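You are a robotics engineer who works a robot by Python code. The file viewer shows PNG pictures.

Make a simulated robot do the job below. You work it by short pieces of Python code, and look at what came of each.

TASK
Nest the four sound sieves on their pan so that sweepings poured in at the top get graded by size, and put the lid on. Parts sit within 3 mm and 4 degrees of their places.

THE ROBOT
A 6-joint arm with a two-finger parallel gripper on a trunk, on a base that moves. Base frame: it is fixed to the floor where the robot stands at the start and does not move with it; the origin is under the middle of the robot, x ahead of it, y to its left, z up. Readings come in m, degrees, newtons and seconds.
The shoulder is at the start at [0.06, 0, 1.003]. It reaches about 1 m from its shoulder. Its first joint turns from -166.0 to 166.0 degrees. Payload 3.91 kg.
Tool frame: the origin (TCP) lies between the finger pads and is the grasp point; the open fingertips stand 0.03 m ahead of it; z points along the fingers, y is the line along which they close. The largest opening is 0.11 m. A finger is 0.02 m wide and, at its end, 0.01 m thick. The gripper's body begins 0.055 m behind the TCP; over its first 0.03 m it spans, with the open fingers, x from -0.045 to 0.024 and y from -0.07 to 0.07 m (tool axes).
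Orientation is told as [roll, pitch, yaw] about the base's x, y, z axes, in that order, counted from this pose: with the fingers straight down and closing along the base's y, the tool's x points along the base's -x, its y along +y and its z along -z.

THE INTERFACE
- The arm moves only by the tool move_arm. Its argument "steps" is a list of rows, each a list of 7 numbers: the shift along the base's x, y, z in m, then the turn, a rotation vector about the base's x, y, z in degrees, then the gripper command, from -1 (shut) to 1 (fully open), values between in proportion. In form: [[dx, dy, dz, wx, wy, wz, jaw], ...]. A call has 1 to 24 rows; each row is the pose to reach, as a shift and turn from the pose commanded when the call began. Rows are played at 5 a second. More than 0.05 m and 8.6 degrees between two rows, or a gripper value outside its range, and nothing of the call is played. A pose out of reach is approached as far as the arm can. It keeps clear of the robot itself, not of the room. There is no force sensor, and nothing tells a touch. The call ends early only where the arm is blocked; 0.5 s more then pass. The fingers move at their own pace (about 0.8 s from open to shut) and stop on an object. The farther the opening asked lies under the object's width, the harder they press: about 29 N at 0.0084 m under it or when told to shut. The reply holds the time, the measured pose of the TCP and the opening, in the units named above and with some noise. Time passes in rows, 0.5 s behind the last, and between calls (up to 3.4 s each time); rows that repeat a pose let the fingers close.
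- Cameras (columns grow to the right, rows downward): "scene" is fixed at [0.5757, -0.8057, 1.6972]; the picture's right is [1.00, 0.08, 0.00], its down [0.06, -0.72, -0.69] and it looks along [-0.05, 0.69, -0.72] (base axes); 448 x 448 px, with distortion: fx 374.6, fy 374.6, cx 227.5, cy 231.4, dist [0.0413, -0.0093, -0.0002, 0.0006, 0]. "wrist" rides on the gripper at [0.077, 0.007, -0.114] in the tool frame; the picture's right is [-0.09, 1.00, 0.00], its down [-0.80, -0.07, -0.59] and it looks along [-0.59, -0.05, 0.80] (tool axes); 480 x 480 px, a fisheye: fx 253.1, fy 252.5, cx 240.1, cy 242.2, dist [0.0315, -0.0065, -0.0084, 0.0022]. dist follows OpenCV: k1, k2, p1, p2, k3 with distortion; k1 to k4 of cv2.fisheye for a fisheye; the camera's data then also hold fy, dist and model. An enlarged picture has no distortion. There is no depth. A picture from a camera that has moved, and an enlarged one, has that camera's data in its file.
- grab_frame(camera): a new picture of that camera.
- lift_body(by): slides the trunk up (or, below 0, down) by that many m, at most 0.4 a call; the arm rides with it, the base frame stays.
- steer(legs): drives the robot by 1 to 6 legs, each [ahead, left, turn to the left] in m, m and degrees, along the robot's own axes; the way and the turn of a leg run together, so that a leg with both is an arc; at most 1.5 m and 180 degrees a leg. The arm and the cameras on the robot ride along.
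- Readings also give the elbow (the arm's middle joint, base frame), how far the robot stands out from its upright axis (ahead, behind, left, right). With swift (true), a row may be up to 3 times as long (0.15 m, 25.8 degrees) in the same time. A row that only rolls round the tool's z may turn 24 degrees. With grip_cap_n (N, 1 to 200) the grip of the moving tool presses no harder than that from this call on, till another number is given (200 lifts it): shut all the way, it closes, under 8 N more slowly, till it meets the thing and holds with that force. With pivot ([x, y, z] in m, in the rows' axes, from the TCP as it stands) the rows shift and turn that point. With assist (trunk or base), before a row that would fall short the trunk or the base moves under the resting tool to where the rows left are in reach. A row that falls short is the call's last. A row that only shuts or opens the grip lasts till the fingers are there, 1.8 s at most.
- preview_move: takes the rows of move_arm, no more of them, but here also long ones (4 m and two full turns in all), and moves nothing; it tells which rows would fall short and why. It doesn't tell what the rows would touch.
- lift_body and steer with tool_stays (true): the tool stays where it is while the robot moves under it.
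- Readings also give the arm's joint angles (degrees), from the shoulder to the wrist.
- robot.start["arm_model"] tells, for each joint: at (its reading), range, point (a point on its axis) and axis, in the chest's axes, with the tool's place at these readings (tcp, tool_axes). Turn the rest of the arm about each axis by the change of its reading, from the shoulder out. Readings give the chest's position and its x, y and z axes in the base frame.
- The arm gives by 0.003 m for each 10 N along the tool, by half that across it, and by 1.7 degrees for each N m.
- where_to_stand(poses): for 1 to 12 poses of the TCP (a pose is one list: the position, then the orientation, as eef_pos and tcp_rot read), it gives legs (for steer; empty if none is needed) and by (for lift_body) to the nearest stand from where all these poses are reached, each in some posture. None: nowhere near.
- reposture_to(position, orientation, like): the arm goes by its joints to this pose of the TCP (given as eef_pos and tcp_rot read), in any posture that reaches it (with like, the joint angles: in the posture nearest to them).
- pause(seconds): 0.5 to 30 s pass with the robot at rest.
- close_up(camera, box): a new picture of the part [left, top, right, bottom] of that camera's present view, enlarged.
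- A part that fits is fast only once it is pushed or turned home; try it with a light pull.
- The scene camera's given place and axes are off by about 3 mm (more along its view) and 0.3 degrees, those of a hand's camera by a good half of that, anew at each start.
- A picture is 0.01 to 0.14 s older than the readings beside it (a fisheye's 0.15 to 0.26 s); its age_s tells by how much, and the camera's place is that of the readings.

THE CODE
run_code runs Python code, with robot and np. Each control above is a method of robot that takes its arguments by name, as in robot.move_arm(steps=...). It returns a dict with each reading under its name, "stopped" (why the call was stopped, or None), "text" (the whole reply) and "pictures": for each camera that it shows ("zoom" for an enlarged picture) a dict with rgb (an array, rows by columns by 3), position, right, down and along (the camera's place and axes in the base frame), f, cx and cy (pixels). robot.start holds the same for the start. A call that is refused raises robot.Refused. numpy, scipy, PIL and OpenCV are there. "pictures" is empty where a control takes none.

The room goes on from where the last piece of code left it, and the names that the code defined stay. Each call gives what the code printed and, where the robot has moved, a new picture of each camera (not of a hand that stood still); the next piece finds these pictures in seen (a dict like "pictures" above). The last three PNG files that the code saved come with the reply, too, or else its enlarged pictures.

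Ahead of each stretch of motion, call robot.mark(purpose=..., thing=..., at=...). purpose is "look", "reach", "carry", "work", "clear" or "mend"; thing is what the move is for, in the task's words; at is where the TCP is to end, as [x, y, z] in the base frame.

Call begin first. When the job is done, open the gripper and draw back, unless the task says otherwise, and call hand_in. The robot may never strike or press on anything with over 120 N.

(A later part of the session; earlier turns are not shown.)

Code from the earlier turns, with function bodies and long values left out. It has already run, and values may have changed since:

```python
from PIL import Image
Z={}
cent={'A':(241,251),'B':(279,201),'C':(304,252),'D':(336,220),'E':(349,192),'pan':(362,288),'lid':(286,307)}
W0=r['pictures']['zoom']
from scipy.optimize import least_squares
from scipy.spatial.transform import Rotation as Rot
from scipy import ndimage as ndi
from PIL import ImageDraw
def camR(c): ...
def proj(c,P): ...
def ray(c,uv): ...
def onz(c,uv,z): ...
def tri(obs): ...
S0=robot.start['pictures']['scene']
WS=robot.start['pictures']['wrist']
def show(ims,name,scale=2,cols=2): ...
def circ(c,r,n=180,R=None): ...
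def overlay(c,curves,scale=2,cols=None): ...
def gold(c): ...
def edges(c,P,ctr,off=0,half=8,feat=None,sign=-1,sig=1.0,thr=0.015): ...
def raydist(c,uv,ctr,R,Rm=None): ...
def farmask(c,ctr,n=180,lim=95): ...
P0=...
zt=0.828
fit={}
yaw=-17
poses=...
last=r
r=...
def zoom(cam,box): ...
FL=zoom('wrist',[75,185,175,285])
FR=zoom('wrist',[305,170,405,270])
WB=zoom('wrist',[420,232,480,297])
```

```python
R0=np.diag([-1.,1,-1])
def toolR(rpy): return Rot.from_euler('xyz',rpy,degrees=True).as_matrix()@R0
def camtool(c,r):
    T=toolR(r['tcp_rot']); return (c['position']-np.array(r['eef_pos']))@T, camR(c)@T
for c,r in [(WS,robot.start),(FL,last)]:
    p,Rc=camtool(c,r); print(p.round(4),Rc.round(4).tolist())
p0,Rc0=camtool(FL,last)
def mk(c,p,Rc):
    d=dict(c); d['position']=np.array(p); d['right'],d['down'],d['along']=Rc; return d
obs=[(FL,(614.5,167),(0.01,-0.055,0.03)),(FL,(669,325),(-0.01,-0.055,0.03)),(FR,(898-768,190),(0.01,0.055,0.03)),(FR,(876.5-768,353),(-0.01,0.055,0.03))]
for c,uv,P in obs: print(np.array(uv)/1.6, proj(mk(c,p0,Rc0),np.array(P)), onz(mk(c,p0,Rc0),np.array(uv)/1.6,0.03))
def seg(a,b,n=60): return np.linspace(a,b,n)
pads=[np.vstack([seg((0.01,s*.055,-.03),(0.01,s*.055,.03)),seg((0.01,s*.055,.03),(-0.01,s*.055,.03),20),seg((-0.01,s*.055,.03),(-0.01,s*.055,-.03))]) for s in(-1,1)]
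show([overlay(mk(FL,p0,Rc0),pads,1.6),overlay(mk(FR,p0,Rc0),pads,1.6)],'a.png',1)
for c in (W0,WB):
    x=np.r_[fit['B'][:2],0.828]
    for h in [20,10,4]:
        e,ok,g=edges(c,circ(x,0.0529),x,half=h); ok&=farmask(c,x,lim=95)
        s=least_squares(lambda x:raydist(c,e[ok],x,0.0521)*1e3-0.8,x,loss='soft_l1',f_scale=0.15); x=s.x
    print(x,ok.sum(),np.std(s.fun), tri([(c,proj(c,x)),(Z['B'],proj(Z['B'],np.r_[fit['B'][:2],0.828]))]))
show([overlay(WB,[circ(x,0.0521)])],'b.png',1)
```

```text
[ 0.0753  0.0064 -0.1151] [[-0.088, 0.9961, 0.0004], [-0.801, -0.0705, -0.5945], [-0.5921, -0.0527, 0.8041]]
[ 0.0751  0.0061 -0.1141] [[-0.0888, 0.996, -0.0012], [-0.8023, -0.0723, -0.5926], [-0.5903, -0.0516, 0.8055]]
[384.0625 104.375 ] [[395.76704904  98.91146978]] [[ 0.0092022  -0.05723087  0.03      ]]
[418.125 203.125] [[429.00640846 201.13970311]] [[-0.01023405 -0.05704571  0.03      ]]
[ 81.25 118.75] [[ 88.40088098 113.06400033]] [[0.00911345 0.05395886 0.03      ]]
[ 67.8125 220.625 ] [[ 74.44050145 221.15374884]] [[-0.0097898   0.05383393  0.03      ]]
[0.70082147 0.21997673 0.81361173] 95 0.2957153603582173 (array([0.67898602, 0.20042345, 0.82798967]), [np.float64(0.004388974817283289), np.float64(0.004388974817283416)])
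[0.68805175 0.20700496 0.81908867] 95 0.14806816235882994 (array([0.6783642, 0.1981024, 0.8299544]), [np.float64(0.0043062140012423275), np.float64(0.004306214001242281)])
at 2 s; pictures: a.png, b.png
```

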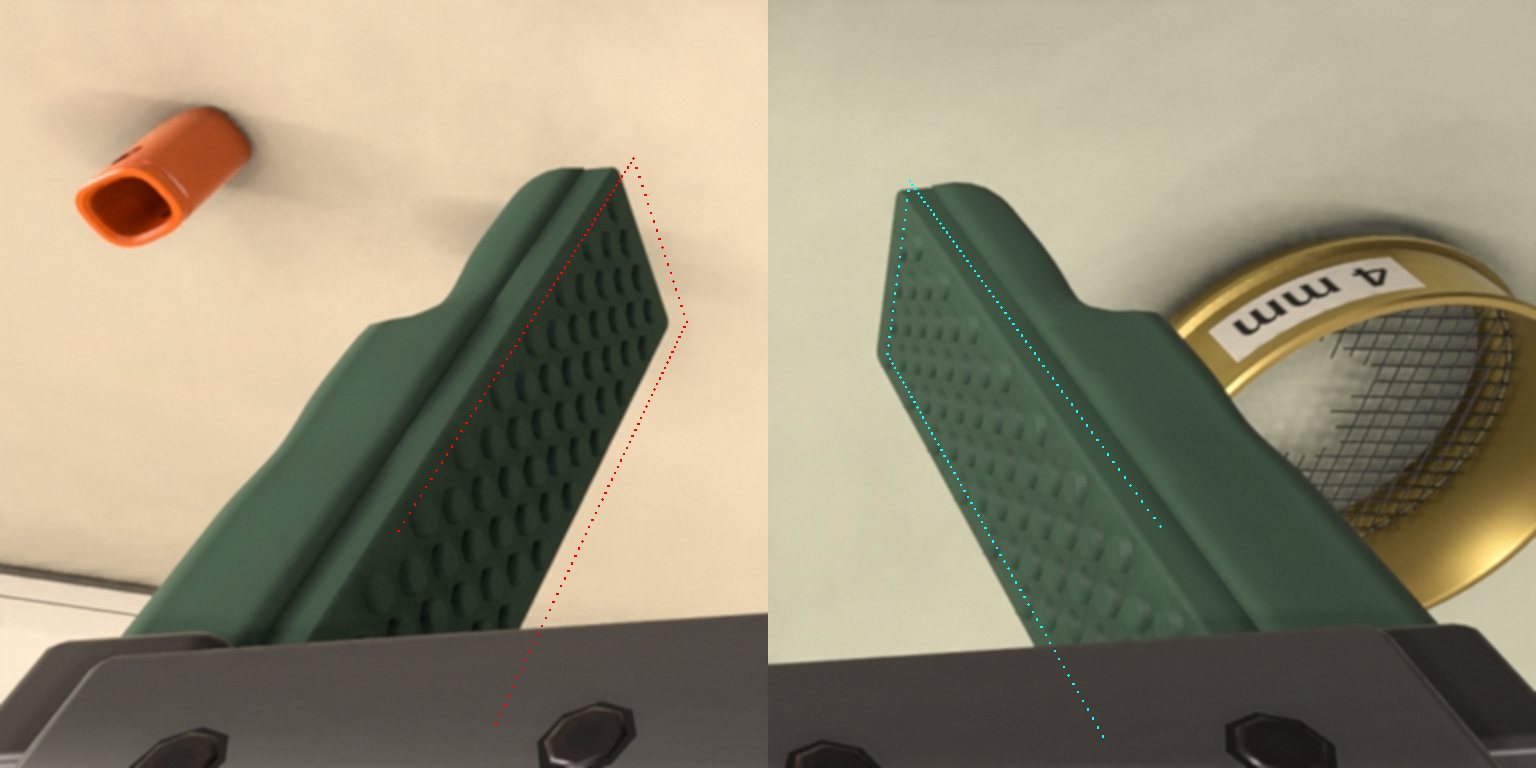

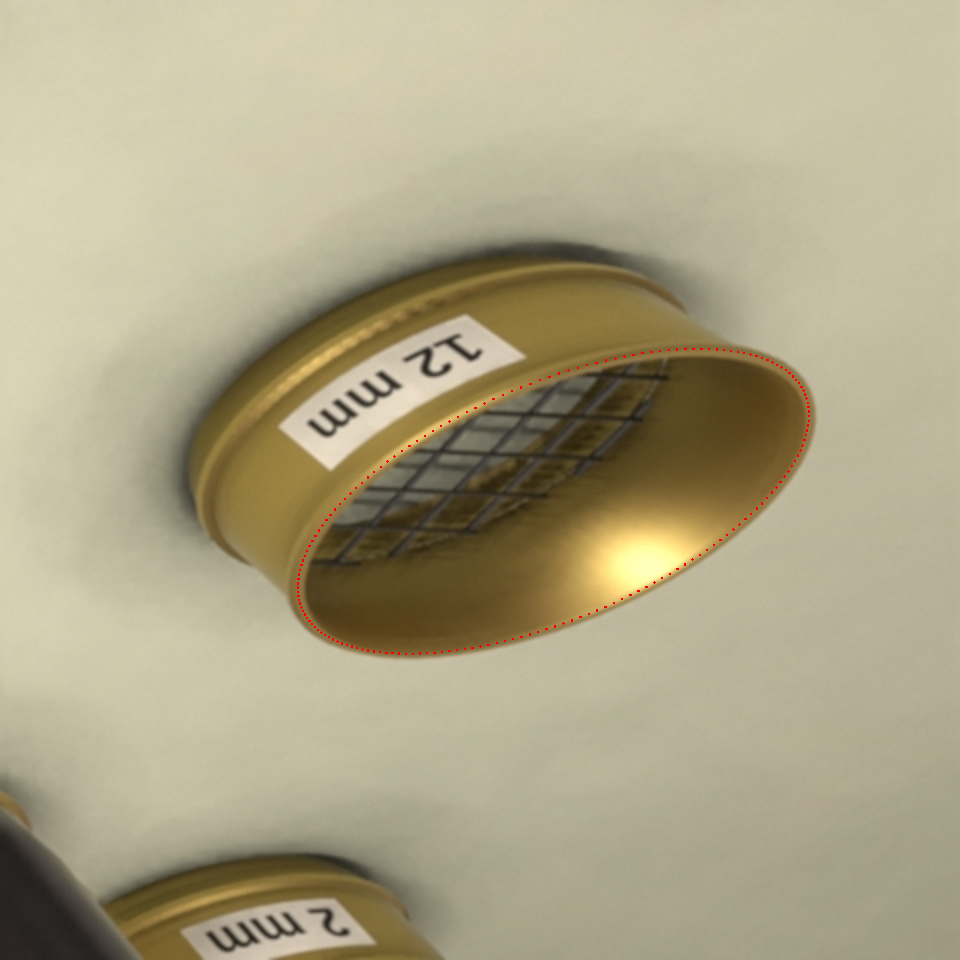

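```python
cmd={'p':np.array(last['eef_pos'],float),'R':Rot.from_euler('xyz',[0.1,0,0.05],degrees=True),'jaw':1.0}
def rounded(pts,rad):
    pts=[np.array(p,float) for p in pts]; out=[pts[0]]
    for i in range(1,len(pts)-1):
        a,b,c=pts[i-1],pts[i],pts[i+1]; rr=rad[i-1] if hasattr(rad,'__len__') else rad
        la=min(rr,np.linalg.norm(b-out[-1])*0.999); lc=min(rr,np.linalg.norm(c-b)*(0.5 if i<len(pts)-2 else 0.999))
        p0=b+(a-b)/np.linalg.norm(a-b)*la; p2=b+(c-b)/np.linalg.norm(c-b)*lc
        for t in np.linspace(0,1,25): out.append((1-t)**2*p0+2*t*(1-t)*b+t*t*p2)
    out.append(pts[-1]); return np.array(out)
def plan(way,rpy=None,jaw=None,vmax=0.046,acc=0.014,dec=0.010,rad=0.06,n=None,jaw_span=(0,1),rot_span=(0,1)):
    P=rounded([cmd['p']]+list(way),rad); s=np.r_[0,np.cumsum(np.linalg.norm(np.diff(P,axis=0),axis=1))]; L=s[-1]
    ss=np.linspace(0,L,2001); sm=(ss[1:]+ss[:-1])/2
    v=np.minimum(vmax,np.minimum(np.sqrt(2*acc*sm),np.sqrt(2*dec*(L-sm)))); T=np.r_[0,np.cumsum(np.diff(ss)/v)]
    n=n or int(np.ceil(T[-1])); si=np.interp(np.linspace(0,T[-1],n+1)[1:],T,ss)
    pos=np.c_[[np.interp(si,s,P[:,k]) for k in range(3)]].T
    Rt=cmd['R'] if rpy is None else (rpy if isinstance(rpy,Rot) else Rot.from_euler('xyz',rpy,degrees=True))
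    rv=(Rt*cmd['R'].inv()).as_rotvec(degrees=True); j1=cmd['jaw'] if jaw is None else jaw
    rows=[]
    for p,u in zip(pos,si/L):
        a=np.clip((u-rot_span[0])/(rot_span[1]-rot_span[0]),0,1); b=np.clip((u-jaw_span[0])/(jaw_span[1]-jaw_span[0]),0,1)
        rows.append([*(p-cmd['p']),*(rv*a),cmd['jaw']+(j1-cmd['jaw'])*b])
    return [[round(float(v),5) for v in r] for r in rows]
LOG=[]
def go(rows,**kw):
    global last
    r=robot.move_arm(steps=rows,**kw); last=r
    cmd['p']=cmd['p']+np.array(rows[-1][:3]); cmd['R']=Rot.from_rotvec(rows[-1][3:6],degrees=True)*cmd['R']; cmd['jaw']=rows[-1][6]
    LOG.append((cmd['p'].copy(),cmd['R'],r))
    print('rows',len(rows),'stopped',r['stopped'],'t',r['time'],'pos',r['eef_pos'],'rot',r['tcp_rot'],'grip',r['grip_width'],'| cmd',cmd['p'].round(4),cmd['R'].as_euler('xyz',degrees=True).round(2),'err mm',((np.array(r['eef_pos'])-cmd['p'])*1e3).round(1),'joints',r['joint angles'],'chest',r['chest position'])
    if r['stopped']: print(r['text'])
    return r
YAW=-17
rows=plan([[0.83,0.163,0.965],[0.931,0.267,0.895]],rpy=[0,0,YAW],rad=0.12)
print(len(rows)); pv=robot.preview_move(steps=rows); print(pv['text'])
```

```text
21
every row is in reach
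at 2 s; pictures: scene, wrist
```

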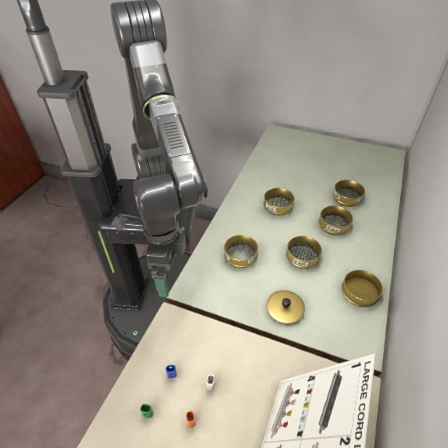

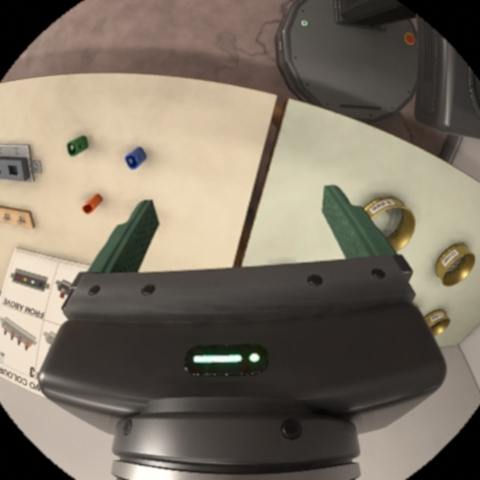

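```python
robot.mark(purpose='reach',thing='2 mm sieve',at=[0.931,0.267,0.838])
r=go(rows)
w=r['pictures']['wrist']; print(camtool(w,r))
def zoomon(cam,c,P,margin=8):
    uv=proj(c,P); lo=uv.min(0)-margin; hi=uv.max(0)+margin; m=(lo+hi)/2; h=(hi-lo).max()/2
    N=c['rgb'].shape[0]
    b=np.r_[m-h,m+h]; b=np.clip(b,0,N)
    return zoom(cam,b)
WE=zoomon('wrist',w,circ([0.931,0.267,0.83],0.06))
show([WE['rgb']],'a.png',2)
```

```text
rows 21 stopped None t 7.0 pos [0.9337, 0.2676, 0.8967] rot [-0.3, 0.0, -17.0] grip 0.11 | cmd [0.931 0.267 0.895] [  0.  -0. -17.] err mm [2.7 0.6 1.7] joints [-15.7, 58.3, 0.0, 51.8, -0.2, 70.1, 33.0] chest [0.22, 0.15, 1.0028]
Traceback (most recent call last):
  File "code12", line 4, in <module>
    w=r['pictures']['wrist']; print(camtool(w,r))
      ~~~~~~~~~~~~~^^^^^^^^^
KeyError: 'wrist'
at 7 s; pictures: scene, wrist
```

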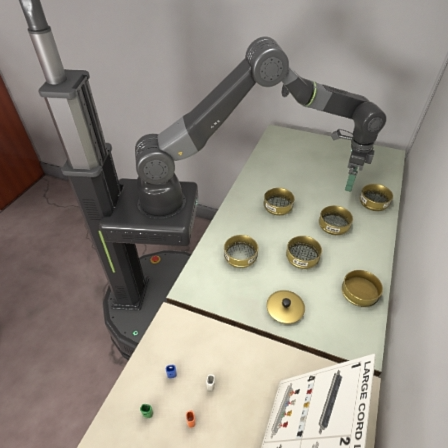

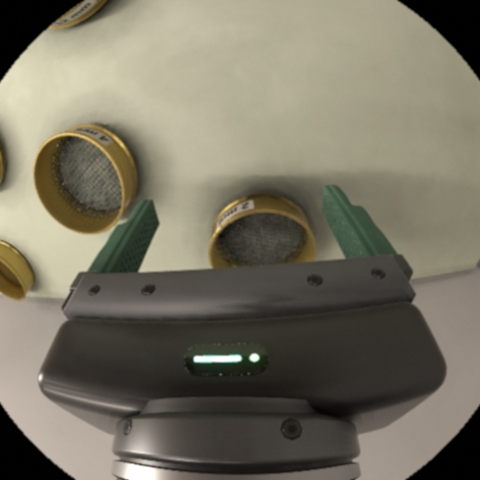

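```python
print(last['text']); print(last['pictures'].keys())
def zoomon(cam,c,P,margin=8):
    uv=proj(c,P); lo=uv.min(0)-margin; hi=uv.max(0)+margin; m=(lo+hi)/2; h=(hi-lo).max()/2
    N=c['rgb'].shape[0]
    b=np.r_[m-h,m+h]; b=np.clip(b,0,N)
    return zoom(cam,b)
w=seen['wrist']; print(camtool(w,last))
cent['E']=(376,197); Z1={}
for k,(u,v) in cent.items():
    Z1[k]=zoom('scene',[u-28,v-28,u+28,v+28])
fit1={}
P1=dict(P0); P1['E']=onz(S0,(377,193.5),zt)[0,:2]
for k in P1:
    c=Z1[k]; x=np.r_[P1[k],0.052]
    for it,h in enumerate([14,5,3]):
        ctr=np.r_[x[:2],zt]; e,ok,g=edges(c,circ(ctr,x[2]+0.0008),ctr,half=h); ok&=farmask(c,ctr,lim=98)
        s=least_squares(lambda x:raydist(c,e[ok],np.r_[x[:2],zt],x[2])*1e3-0.8,x,loss='soft_l1',f_scale=0.15); x=s.x
    fit1[k]=x; print(k,x.round(4),(x-fit[k]).round(4),ok.sum(),np.std(s.fun).round(3))
WE=zoom('wrist',[200,170,325,295]); WD=zoom('wrist',[25,118,145,238]); WP=zoom('wrist',[0,232,72,304])
ZZ=zoom('scene',[310,120,420,240])
show([WE['rgb'],WD['rgb']],'a.png',1.6); show([ZZ['rgb'],overlay(Z1['E'],[circ(np.r_[fit1['E'][:2],zt],0.0521)],1)],'b.png',1.6)
```

```text
time: 7.0
eef_pos: [0.9337, 0.2676, 0.8967]
tcp_rot: [-0.3, 0.0, -17.0]
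grip_width: 0.11
joint angles: [-15.7, 58.3, 0.0, 51.8, -0.2, 70.1, 33.0]
elbow: [0.6075, 0.2408, 1.2713]
joints allow a turn about the tool's z of: [140.0, -200.0]
trunk travel left (down, up): [-0.418, 0.122]
robot x, y, heading: [0.2178, 0.1489, 0.0]
stands out: [0.763, 0.28, 0.28, 0.28]
chest position: [0.22, 0.15, 1.0028]
chest axes: [[1.0, 0.0025, -0.0018], [-0.0025, 1.0, -0.0006], [0.0018, 0.0006, 1.0]]
dict_keys([])
(array([ 0.07742591,  0.00741964, -0.1133404 ]), array([[-9.05823500e-02,  9.95888918e-01,  3.16324632e-04],
       [-8.00998962e-01, -7.26671364e-02, -5.94239135e-01],
       [-5.91773183e-01, -5.40809530e-02,  8.04288350e-01]]))
A [ 0.5567 -0.0376  0.0521] [-0.  0. -0.] 98 0.073
B [0.678  0.2068 0.0521] [ 0.  0. -0.] 98 0.109
C [ 0.7514 -0.0261  0.0521] [-0. -0. -0.] 98 0.073
D [0.8666 0.1256 0.0521] [-0. -0. -0.] 98 0.098
E [1.0232 0.2552 0.052 ] [ 0.0932 -0.0172  0.    ] 98 0.118
pan [ 0.9066 -0.1501  0.0517] [ 0.  0. -0.] 98 0.074
at 7 s; pictures: a.png, b.png
```

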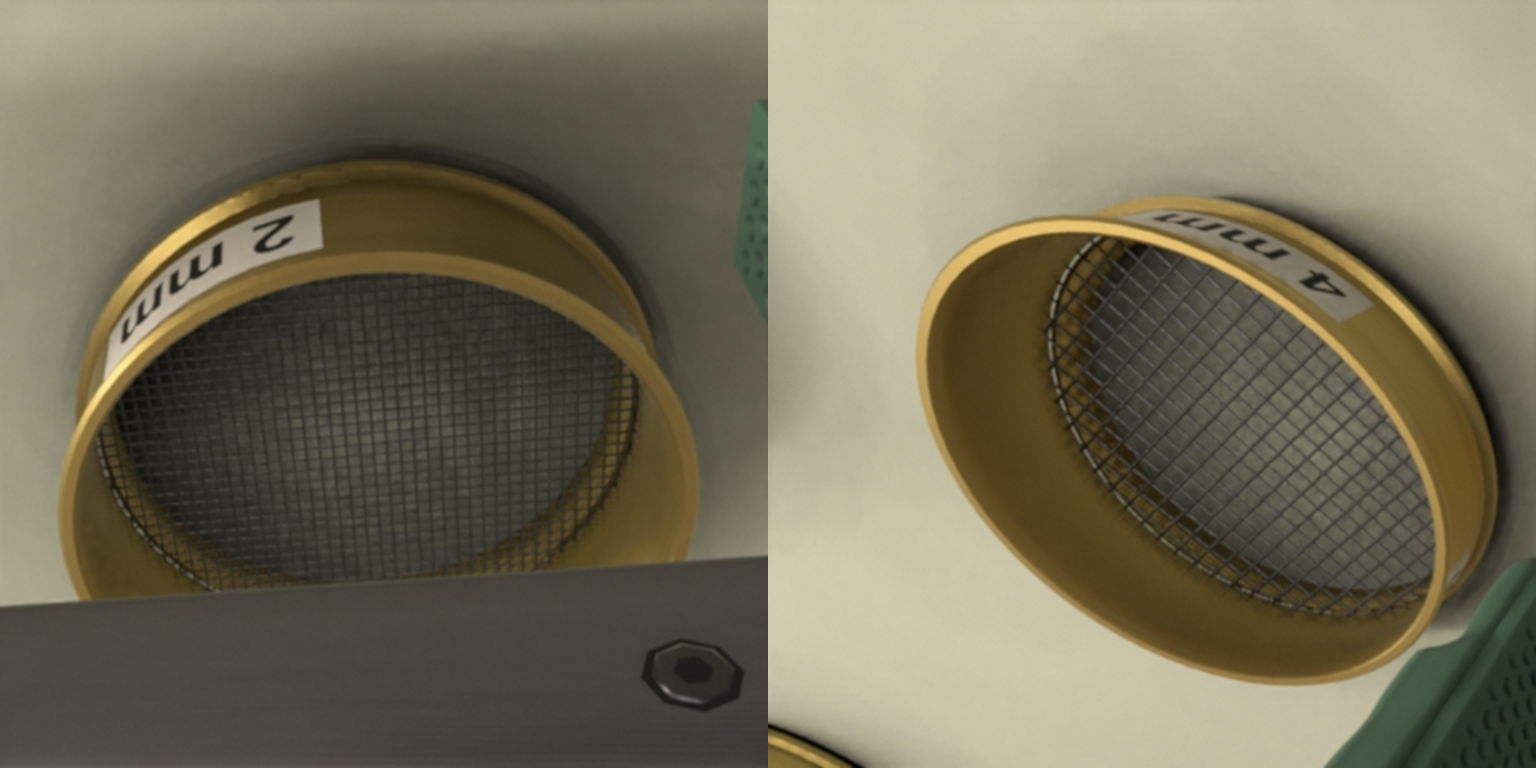

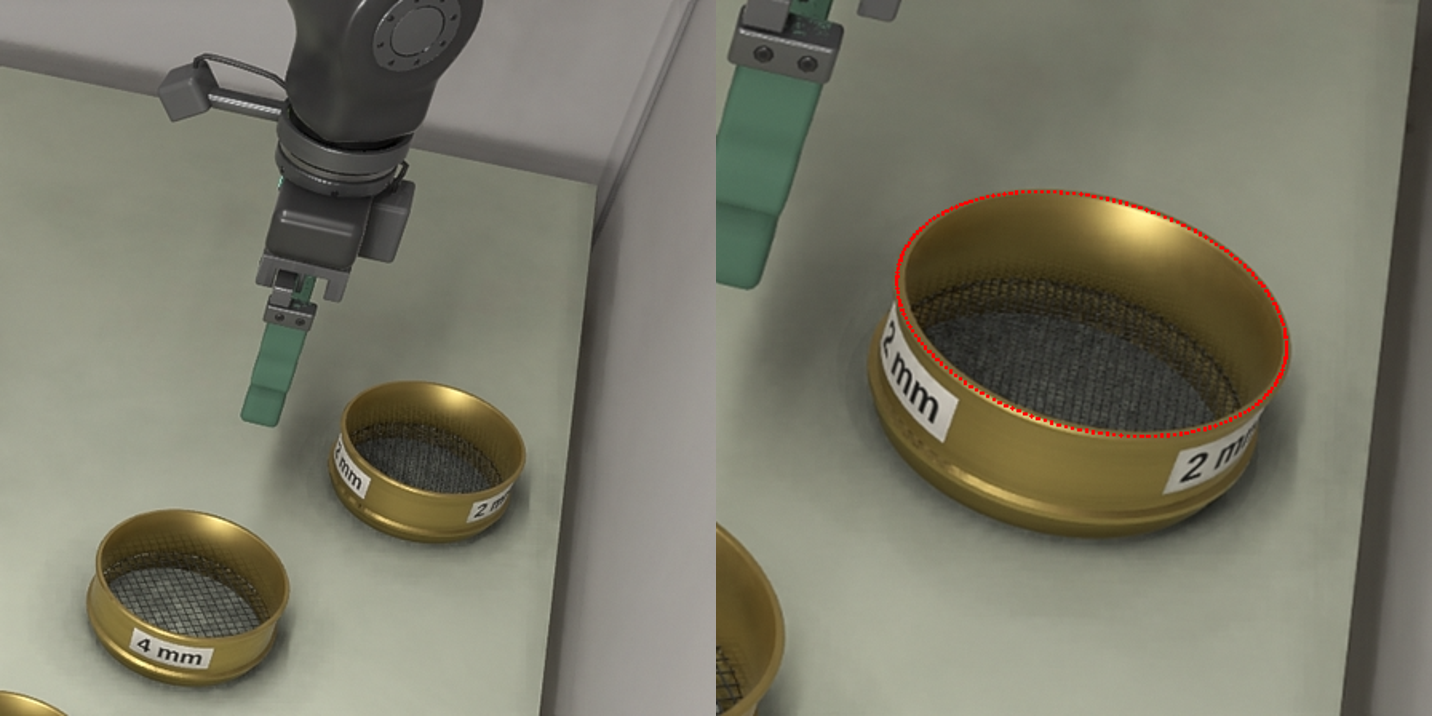

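```python
# camera in tool: orientation = mean of the given ones, position from the pad corners
Rs=[camtool(WS,robot.start)[1],camtool(FL,{'tcp_rot':[0.1,0,0.1],'eef_pos':[0.4029,-0.2814,1.024]})[1],camtool(w,last)[1]]
RC=Rot.from_matrix(np.array(Rs)).mean().as_matrix()
def res(x):
    o=[]
    for c,uv,P in obs:
        P=np.array(P); P[0]=np.sign(P[0])*x[3]
        o+=list((proj(mk(c,x[:3],RC),P)[0]-((np.array(uv)+.5)/1.6-.5)))
    return o
s=least_squares(res,[0.076,0.007,-0.114,0.01]); print(s.x,np.round(s.fun,2)); PC=s.x[:3]
PG=np.array([0.0760,0.0066,-0.1142])
def tooltf(c):
    T=camR(c).T@RC; return c['position']-T@PG,T
def intool(c): return mk(c,PC,RC)
def inworld(c):
    p,T=tooltf(c); return mk(c,p+T@PC,camR(c))
print(tooltf(w)[0],Rot.from_matrix(tooltf(w)[1]@R0).as_euler('xyz',degrees=True))
RM=0.0012
def occl(c,e):
    # true where the ray is hidden by hand (green fingers or dark body)
    im=ndi.gaussian_filter(c['rgb'].astype(float),(1,1,0)); g=(im[...,1]-im[...,0]>12)
    g=ndi.binary_dilation(g,iterations=6)
    d=ray(intool(c),e); t=(-0.055-PC[2])/d[:,2]; q=PC+d*t[:,None]
    ij=np.clip(np.round(e).astype(int),0,g.shape[0]-1)
    return g[ij[:,1],ij[:,0]]|((q[:,0]<0.027)&(np.abs(q[:,1])<0.078))
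def rimpts(c,ctr,R,h,Rm=None,wrist=True,near=True,lim=95,nlim=50):
    B=c['rgb'][...,2]/255.; Rd=c['rgb'][...,0]/255.
    px=c['f']*RM/np.dot(ctr-c['position'],c['along'])
    e,ok,g=edges(c,circ(ctr,R,R=Rm),ctr,off=px,half=h,feat=B,sign=1); ok&=farmask(c,ctr,lim=lim)
    e2,ok2,g=edges(c,circ(ctr,R,R=Rm),ctr,off=-px,half=h,feat=Rd,sign=1); ok2&=~farmask(c,ctr,lim=180-nlim)
    if wrist: ok&=~occl(c,e); ok2&=~occl(c,e2)
    if not near: ok2[:]=False
    return e[ok],e2[ok2]
def fitrim(c,x0,R,hs=(14,7,3),**kw):
    x=np.array(x0,float)
    for h in hs:
        eo,ei=rimpts(c,x,R,h,**kw)
        f=lambda x:np.r_[raydist(c,eo,x,R)-RM,raydist(c,ei,x,R)+RM]*1e3
        s=least_squares(f,x,loss='soft_l1',f_scale=0.1); x=s.x
    return x,eo,ei,s.fun
def drawpts(c,curves,pts,scale=1.6):
    im=Image.fromarray(overlay(c,curves,scale)); d=ImageDraw.Draw(im)
    for u,v in (np.vstack(pts)+.5)*scale-.5: d.ellipse([u-1.2,v-1.2,u+1.2,v+1.2],fill='blue')
    return np.array(im)
ims=[]
for c,k,uv in [(WE,'E',(379/1.6,500/1.6)),(WD,'D',((1183-768)/1.6,451/1.6))]:
    c=inworld(c); x0=np.r_[fit1[k][:2]+[0.001,-0.005],0.828]
    for R in (0.0505,0.0512,0.0520):
        x,eo,ei,f=fitrim(c,x0,R,hs=(24,14,7,3)); print(k,R,x.round(4),len(eo),len(ei),np.std(f).round(3))
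    ims.append(drawpts(c,[circ(x,R)],[eo,ei]))
show(ims,'a.png',1)
for k in ['A','B','C','D','E','pan']:
    for R in (0.0505,0.0512):
        x,eo,ei,f=fitrim(Z1[k],np.r_[fit1[k][:2],zt],R,hs=(4,3),wrist=False,near=k!='pan'); print('scene',k,R,x.round(4),len(eo),len(ei),np.std(f).round(3))
```

```text
[ 0.07496771  0.00791169 -0.11263854  0.00951594] [ 0.61  0.04 -0.73 -1.05 -0.23 -0.26  0.32  1.26]
[0.93257582 0.26861822 0.89588238] [ -0.33048854  -0.03196147 -17.08235473]
numpy/_core/_methods.py:222: RuntimeWarning: Degrees of freedom <= 0 for slice
  ret = _var(a, axis=axis, dtype=dtype, out=out, ddof=ddof,
numpy/_core/_methods.py:180: RuntimeWarning: invalid value encountered in divide
  arrmean = um.true_divide(arrmean, div, out=arrmean,
numpy/_core/_methods.py:214: RuntimeWarning: invalid value encountered in scalar divide
  ret = ret.dtype.type(ret / rcount)
E 0.0505 [0.9106 0.2841 1.0077] 0 0 nan
E 0.0512 [0.9114 0.2841 1.0077] 0 0 nan
E 0.052 [0.9138 0.2909 1.0077] 0 0 nan
D 0.0505 [0.8711 0.1228 0.8227] 11 14 0.45
D 0.0512 [0.8733 0.1232 0.8204] 17 11 0.5
D 0.052 [0.8735 0.1204 0.8175] 15 14 0.503
scene A 0.0505 [ 0.5571 -0.0546  0.8474] 95 27 0.12
scene A 0.0512 [ 0.5569 -0.0441  0.8355] 95 27 0.133
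scene B 0.0505 [0.6757 0.1836 0.848 ] 95 37 0.241
scene B 0.0512 [0.677  0.1966 0.8367] 95 46 0.344
scene C 0.0505 [ 0.7475 -0.0432  0.8473] 95 41 0.154
scene C 0.0512 [ 0.7499 -0.0327  0.8356] 95 40 0.13
scene D 0.0505 [0.86   0.1046 0.8476] 95 25 0.137
scene D 0.0512 [0.863  0.1142 0.8385] 95 46 0.372
scene E 0.0505 [1.0129 0.2307 0.8479] 95 43 0.265
scene E 0.0512 [1.0187 0.2445 0.8366] 95 49 0.311
scene pan 0.0505 [ 0.9007 -0.162   0.8435] 95 0 0.069
scene pan 0.0512 [ 0.9051 -0.1532  0.8319] 95 0 0.073
at 7 s; pictures: a.png
```

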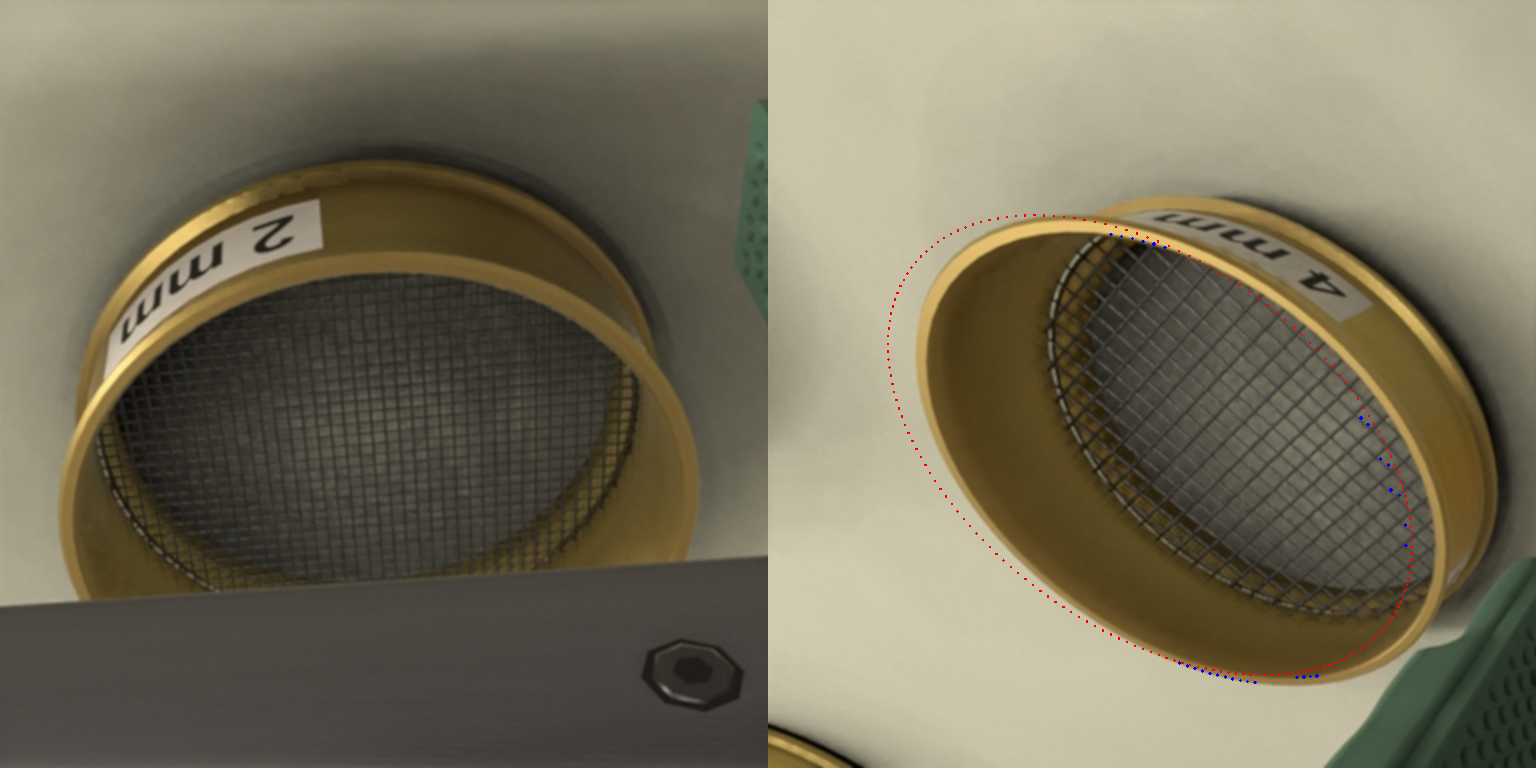

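```python
def seed(c,pts,R,x0,scale=1.6,dx=0):
    pts=(np.array(pts,float)-[dx,0])/scale
    s=least_squares(lambda x:raydist(c,pts,x,R)*1e3,x0,bounds=(np.array(x0)-0.05,np.array(x0)+0.05)); return s.x,np.std(s.fun)
ptsE=[(66,510),(78,440),(130,370),(230,300),(390,263),(520,285),(620,340),(675,420),(690,490),(683,555),(80,590)]
ptsD=[(925,355),(940,280),(1000,235),(1070,222),(1200,255),(1320,335),(1410,450),(1441,560),(1420,635),(1310,680),(1150,645),(1020,555),(945,440)]
ims=[]
for c,k,pts,dx in [(WE,'E',ptsE,0),(WD,'D',ptsD,768)]:
    c=inworld(c)
    for R in (0.0505,0.0520,0.0512):
        x0,sd=seed(c,pts,R,np.r_[fit1[k][:2],0.828],dx=dx)
        x,eo,ei,f=fitrim(c,x0,R,hs=(5,3,3)); print(k,R,x0.round(4),round(sd,2),x.round(4),len(eo),len(ei),np.std(f).round(3))
    ims.append(drawpts(c,[circ(x,R)],[eo,ei]))
show(ims,'a.png',1)
```

```text
E 0.0505 [1.0136 0.2599 0.8251] 0.23 [1.015  0.2596 0.8227] 3 50 0.081
E 0.052 [1.0181 0.2588 0.8196] 0.24 [1.0194 0.2584 0.8173] 3 50 0.087
E 0.0512 [1.0157 0.2594 0.8225] 0.23 [1.017  0.259  0.8202] 3 50 0.087
D 0.0505 [0.8771 0.131  0.8238] 0.62 [0.877  0.1306 0.823 ] 80 50 0.084
D 0.052 [0.8775 0.126  0.8183] 0.64 [0.8774 0.1256 0.8175] 81 50 0.088
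D 0.0512 [0.8773 0.1286 0.8212] 0.63 [0.8772 0.1283 0.8204] 81 50 0.085
at 7 s; pictures: a.png
```

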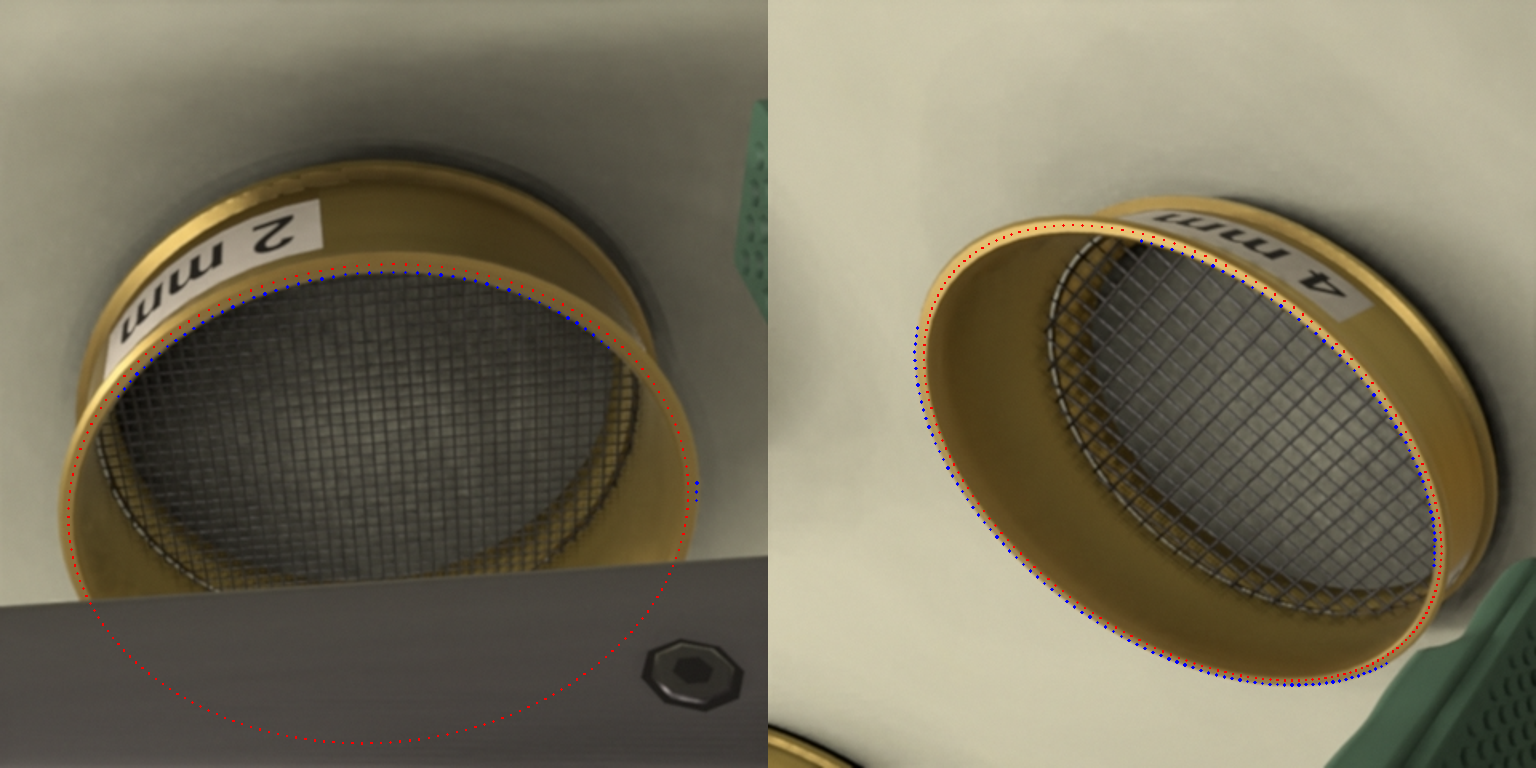

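```python
w2=robot.grab_frame(camera='wrist')['pictures']['wrist']
for c in (w,w2,WE,WD): print({a:(b if not isinstance(b,np.ndarray) else b.tolist()) for a,b in c.items() if a!='rgb'})
cur=[np.vstack([circ([1.017,0.259,0.8202],0.0512,90),circ([0.8772,0.1283,0.8204],0.0512,90)]),np.vstack([circ(np.r_[fit1[k][:2],zt],0.052,90) for k in ['B','C','D','E','pan']])]
show([overlay(inworld(w2),cur,2.2)],'a.png',1)
```

```text
{'position': [0.862, 0.2979, 1.01], 'right': [0.3778, 0.9259, -0.0055], 'down': [0.7457, -0.3007, 0.5946], 'along': [0.5489, -0.2288, -0.804], 'f': 253.1, 'cx': 240.1, 'cy': 242.2, 'fy': 252.5, 'dist': [0.0315, -0.0065, -0.0084, 0.0022], 'model': 'fisheye', 'age_s': 0.198}
{'position': [0.862, 0.2979, 1.01], 'right': [0.3778, 0.9259, -0.0055], 'down': [0.7457, -0.3007, 0.5946], 'along': [0.5489, -0.2288, -0.804], 'f': 253.1, 'cx': 240.1, 'cy': 242.2, 'fy': 252.5, 'dist': [0.0315, -0.0065, -0.0084, 0.0022], 'model': 'fisheye', 'age_s': 0.198}
{'position': [0.862, 0.2979, 1.01], 'right': [0.3778, 0.9259, -0.0055], 'down': [0.7457, -0.3007, 0.5946], 'along': [0.5489, -0.2288, -0.804], 'f': 916.9, 'cx': 151.4, 'cy': 278.5, 'age_s': 0.198}
{'position': [0.862, 0.2979, 1.01], 'right': [0.3778, 0.9259, -0.0055], 'down': [0.7457, -0.3007, 0.5946], 'along': [0.5489, -0.2288, -0.804], 'f': 561.9, 'cx': 700.3, 'cy': 447.4, 'age_s': 0.198}
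at 7 s; pictures: a.png
```

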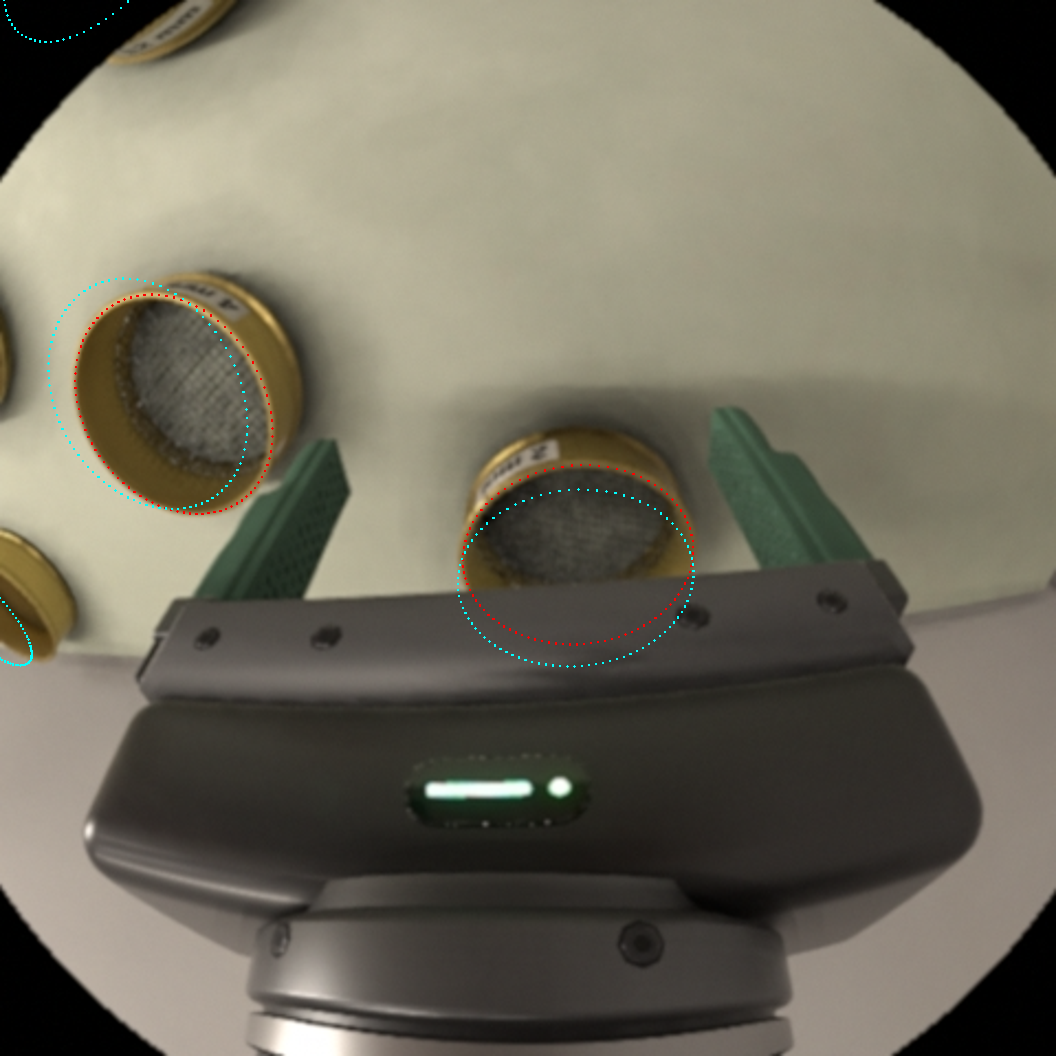

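```python
r=robot.pause(seconds=0.5); last=r; print(r['text'])
w=robot.grab_frame(camera='wrist')['pictures']['wrist']
print(tooltf(w)[0],Rot.from_matrix(tooltf(w)[1]@R0).as_euler('xyz',degrees=True))
ZE=zoom('scene',[376-28,197-28,376+28,197+28]); WE=zoom('wrist',[200,170,325,295])
x,eo,ei,f=fitrim(ZE,np.r_[fit1['E'][:2],zt],0.0517,hs=(8,4,3),wrist=False,near=False); print(x,len(eo),np.std(f))
x,eo,ei,f=fitrim(Z1['E'],np.r_[fit1['E'][:2],zt],0.0517,hs=(8,4,3),wrist=False,near=False); print(x,len(eo),np.std(f))
show([ZE['rgb'],WE['rgb']],'a.png',1.6)
```

```text
time: 7.7
eef_pos: [0.9338, 0.2676, 0.8965]
tcp_rot: [-0.3, 0.0, -17.0]
grip_width: 0.11
joint angles: [-15.7, 58.3, 0.0, 51.8, -0.2, 70.1, 33.0]
elbow: [0.6075, 0.2408, 1.2713]
trunk travel left (down, up): [-0.418, 0.122]
robot x, y, heading: [0.2178, 0.1489, 0.0]
stands out: [0.763, 0.28, 0.28, 0.28]
chest position: [0.2201, 0.15, 1.0028]
chest axes: [[1.0, 0.0025, -0.0019], [-0.0025, 1.0, -0.0006], [0.0019, 0.0006, 1.0]]
[0.93256047 0.26860886 0.89577529] [ -0.33880441  -0.0258261  -17.08000839]
[1.02246194 0.25331493 0.82934489] 95 0.11538824711640902
[1.02258609 0.25361254 0.82912146] 95 0.11297925262861722
at 8 s; pictures: scene, wrist, a.png
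```

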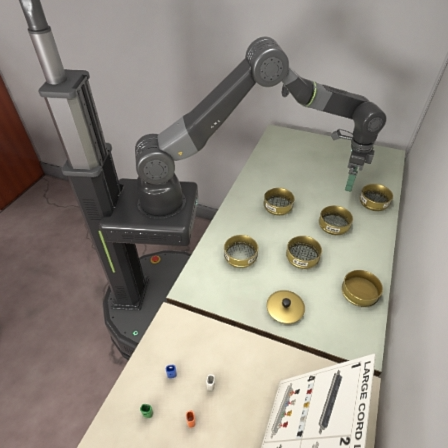

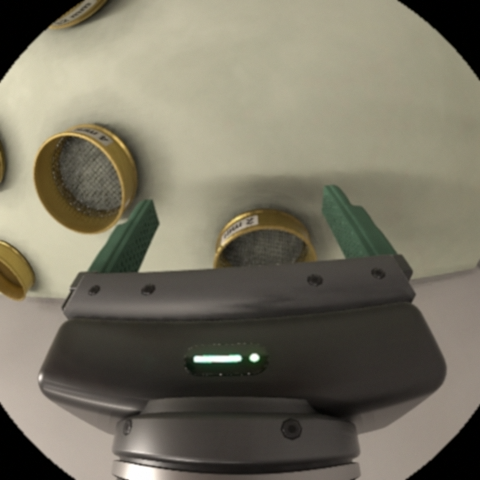

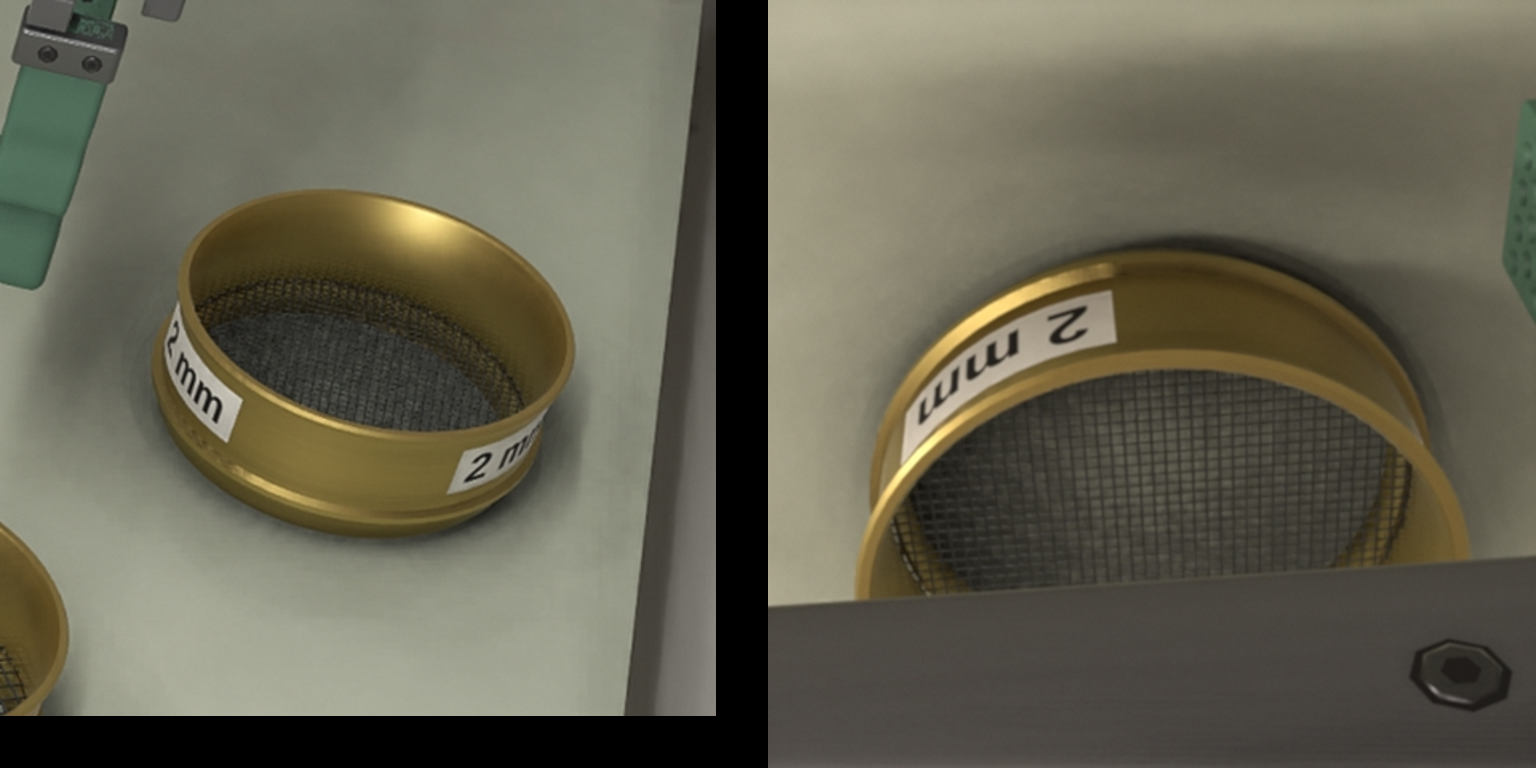

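```python
ptsE=[(862,585),(875,520),(920,460),(1020,393),(1170,359),(1300,380),(1390,425),(1440,485),(1460,545)]
c=inworld(WE); OBS=[]
for R in (0.0505,0.0520,0.0512):
    x0,sd=seed(c,ptsE,R,[1.035,0.255,0.822],dx=768)
    x,eo,ei,f=fitrim(c,x0,R,hs=(5,3,3),lim=115); print(R,x0.round(4),round(sd,2),x.round(4),len(eo),len(ei),np.std(f).round(3))
OBS.append(('E',WE,eo,ei))
im1=drawpts(c,[circ(x,R)],[eo,ei])
WD=zoom('wrist',[25,118,145,238]); c=inworld(WD)
x,eo,ei,f=fitrim(c,[0.8772,0.1283,0.8204],R,hs=(5,3,3),lim=105); print(x.round(4),len(eo),len(ei),np.std(f).round(3)); OBS.append(('D',WD,eo,ei))
WP=zoom('wrist',[0,232,72,304])
show([im1,overlay(inworld(WP),[circ([0.917,-0.149,0.814],R)],1.6)],'a.png',1)
for z in (0.816,0.820,0.824,0.828):
    print(z,{k:onz(S0,proj(S0,np.r_[fit1[k][:2],zt]),z)[0,:2].round(4).tolist() for k in 'BDE'})
```

```text
0.0505 [1.0299 0.257  0.825 ] 0.21 [1.0326 0.2564 0.8212] 1 50 0.048
0.052 [1.0348 0.2558 0.8195] 0.21 [1.0377 0.2551 0.8155] 1 50 0.05
0.0512 [1.0322 0.2564 0.8224] 0.21 [1.035  0.2558 0.8185] 1 50 0.05
[0.8771 0.1283 0.8205] 84 50 0.117
0.816 {'B': [0.6794, 0.2208], 'D': [0.8706, 0.1385], 'E': [1.0294, 0.2698]}
0.82 {'B': [0.679, 0.2162], 'D': [0.8692, 0.1342], 'E': [1.0273, 0.2649]}
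0.824 {'B': [0.6785, 0.2115], 'D': [0.8679, 0.1299], 'E': [1.0253, 0.26]}
0.828 {'B': [0.678, 0.2068], 'D': [0.8666, 0.1256], 'E': [1.0232, 0.2552]}
at 8 s; pictures: a.png
```

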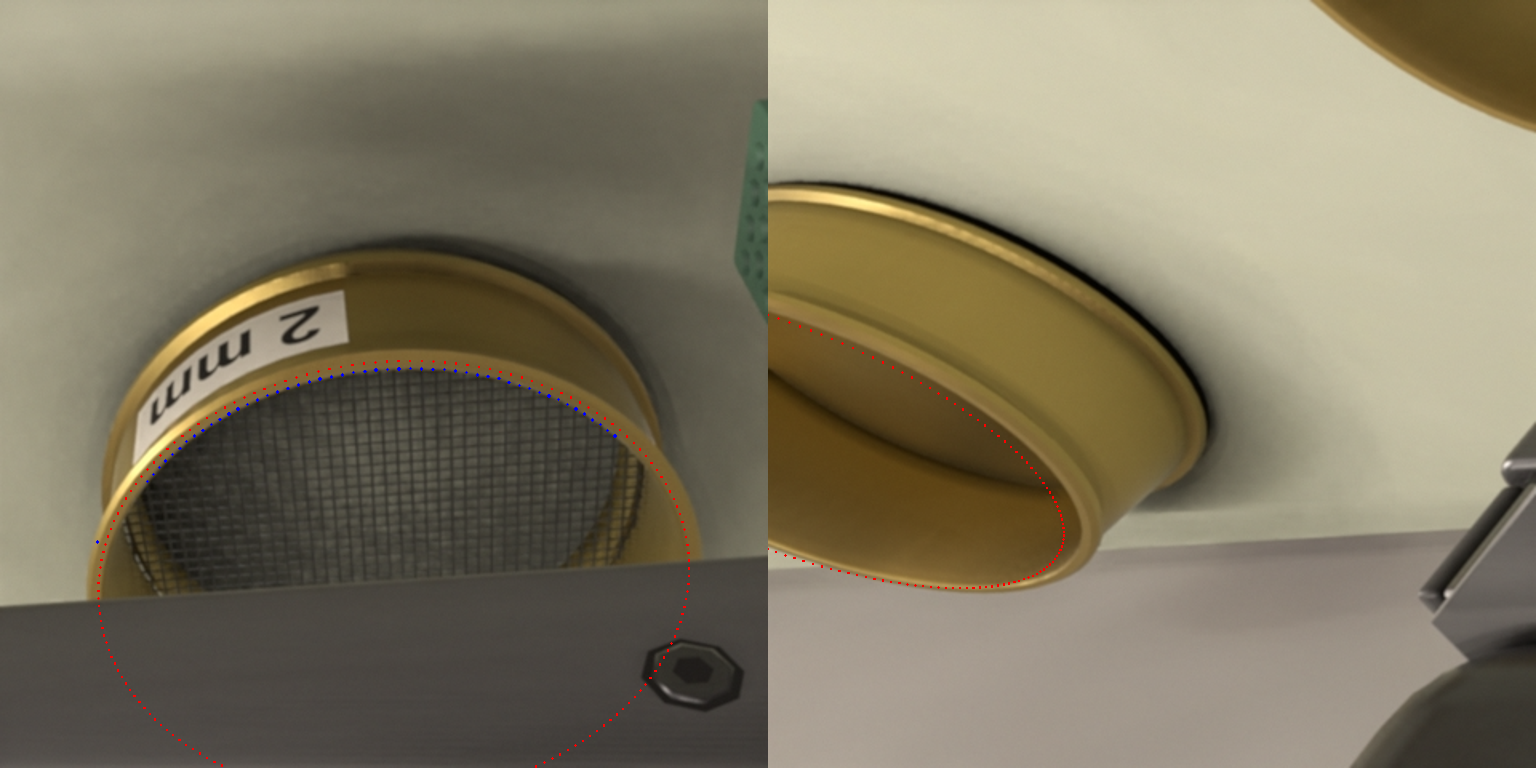

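```python
def state():
    global w
    w=robot.grab_frame(camera='wrist')['pictures']['wrist']; p,T=tooltf(w)
    print('tool by camera',p.round(4),Rot.from_matrix(T@R0).as_euler('xyz',degrees=True).round(2),'minus cmd mm',((p-cmd['p'])*1e3).round(1))
    return p,T
robot.mark(purpose='reach',thing='2 mm sieve',at=[1.033,0.256,0.832])
rows=plan([[1.0,0.259,0.892],[1.0315,0.2545,0.870]],rad=0.04)
print(robot.preview_move(steps=rows)['text'])
r=go(rows); p,T=state()
WE2=zoomon('wrist',inworld(w),circ([1.033,0.256,0.821],0.058)); WD2=zoomon('wrist',inworld(w),circ([0.877,0.128,0.821],0.056))
show([overlay(inworld(WE2),[circ([1.033,0.256,0.821],0.0512)],1.6),overlay(inworld(WD2),[circ([0.8771,0.1283,0.8205],0.0512)],1.6)],'a.png',1)
```

```text
every row is in reach
rows 6 stopped None t 9.3 pos [1.0335, 0.2571, 0.8694] rot [-0.3, 0.1, -17.0] grip 0.11 | cmd [1.0315 0.2545 0.87  ] [  0.  -0. -17.] err mm [ 2.   2.6 -0.6] joints [-12.8, 75.2, 0.0, 20.3, -0.2, 84.6, 30.0] chest [0.2205, 0.15, 1.0028]
tool by camera [1.0319 0.2569 0.8697] [ -0.32   0.06 -16.96] minus cmd mm [ 0.4  2.4 -0.3]
at 9 s; pictures: scene, wrist, a.png
```

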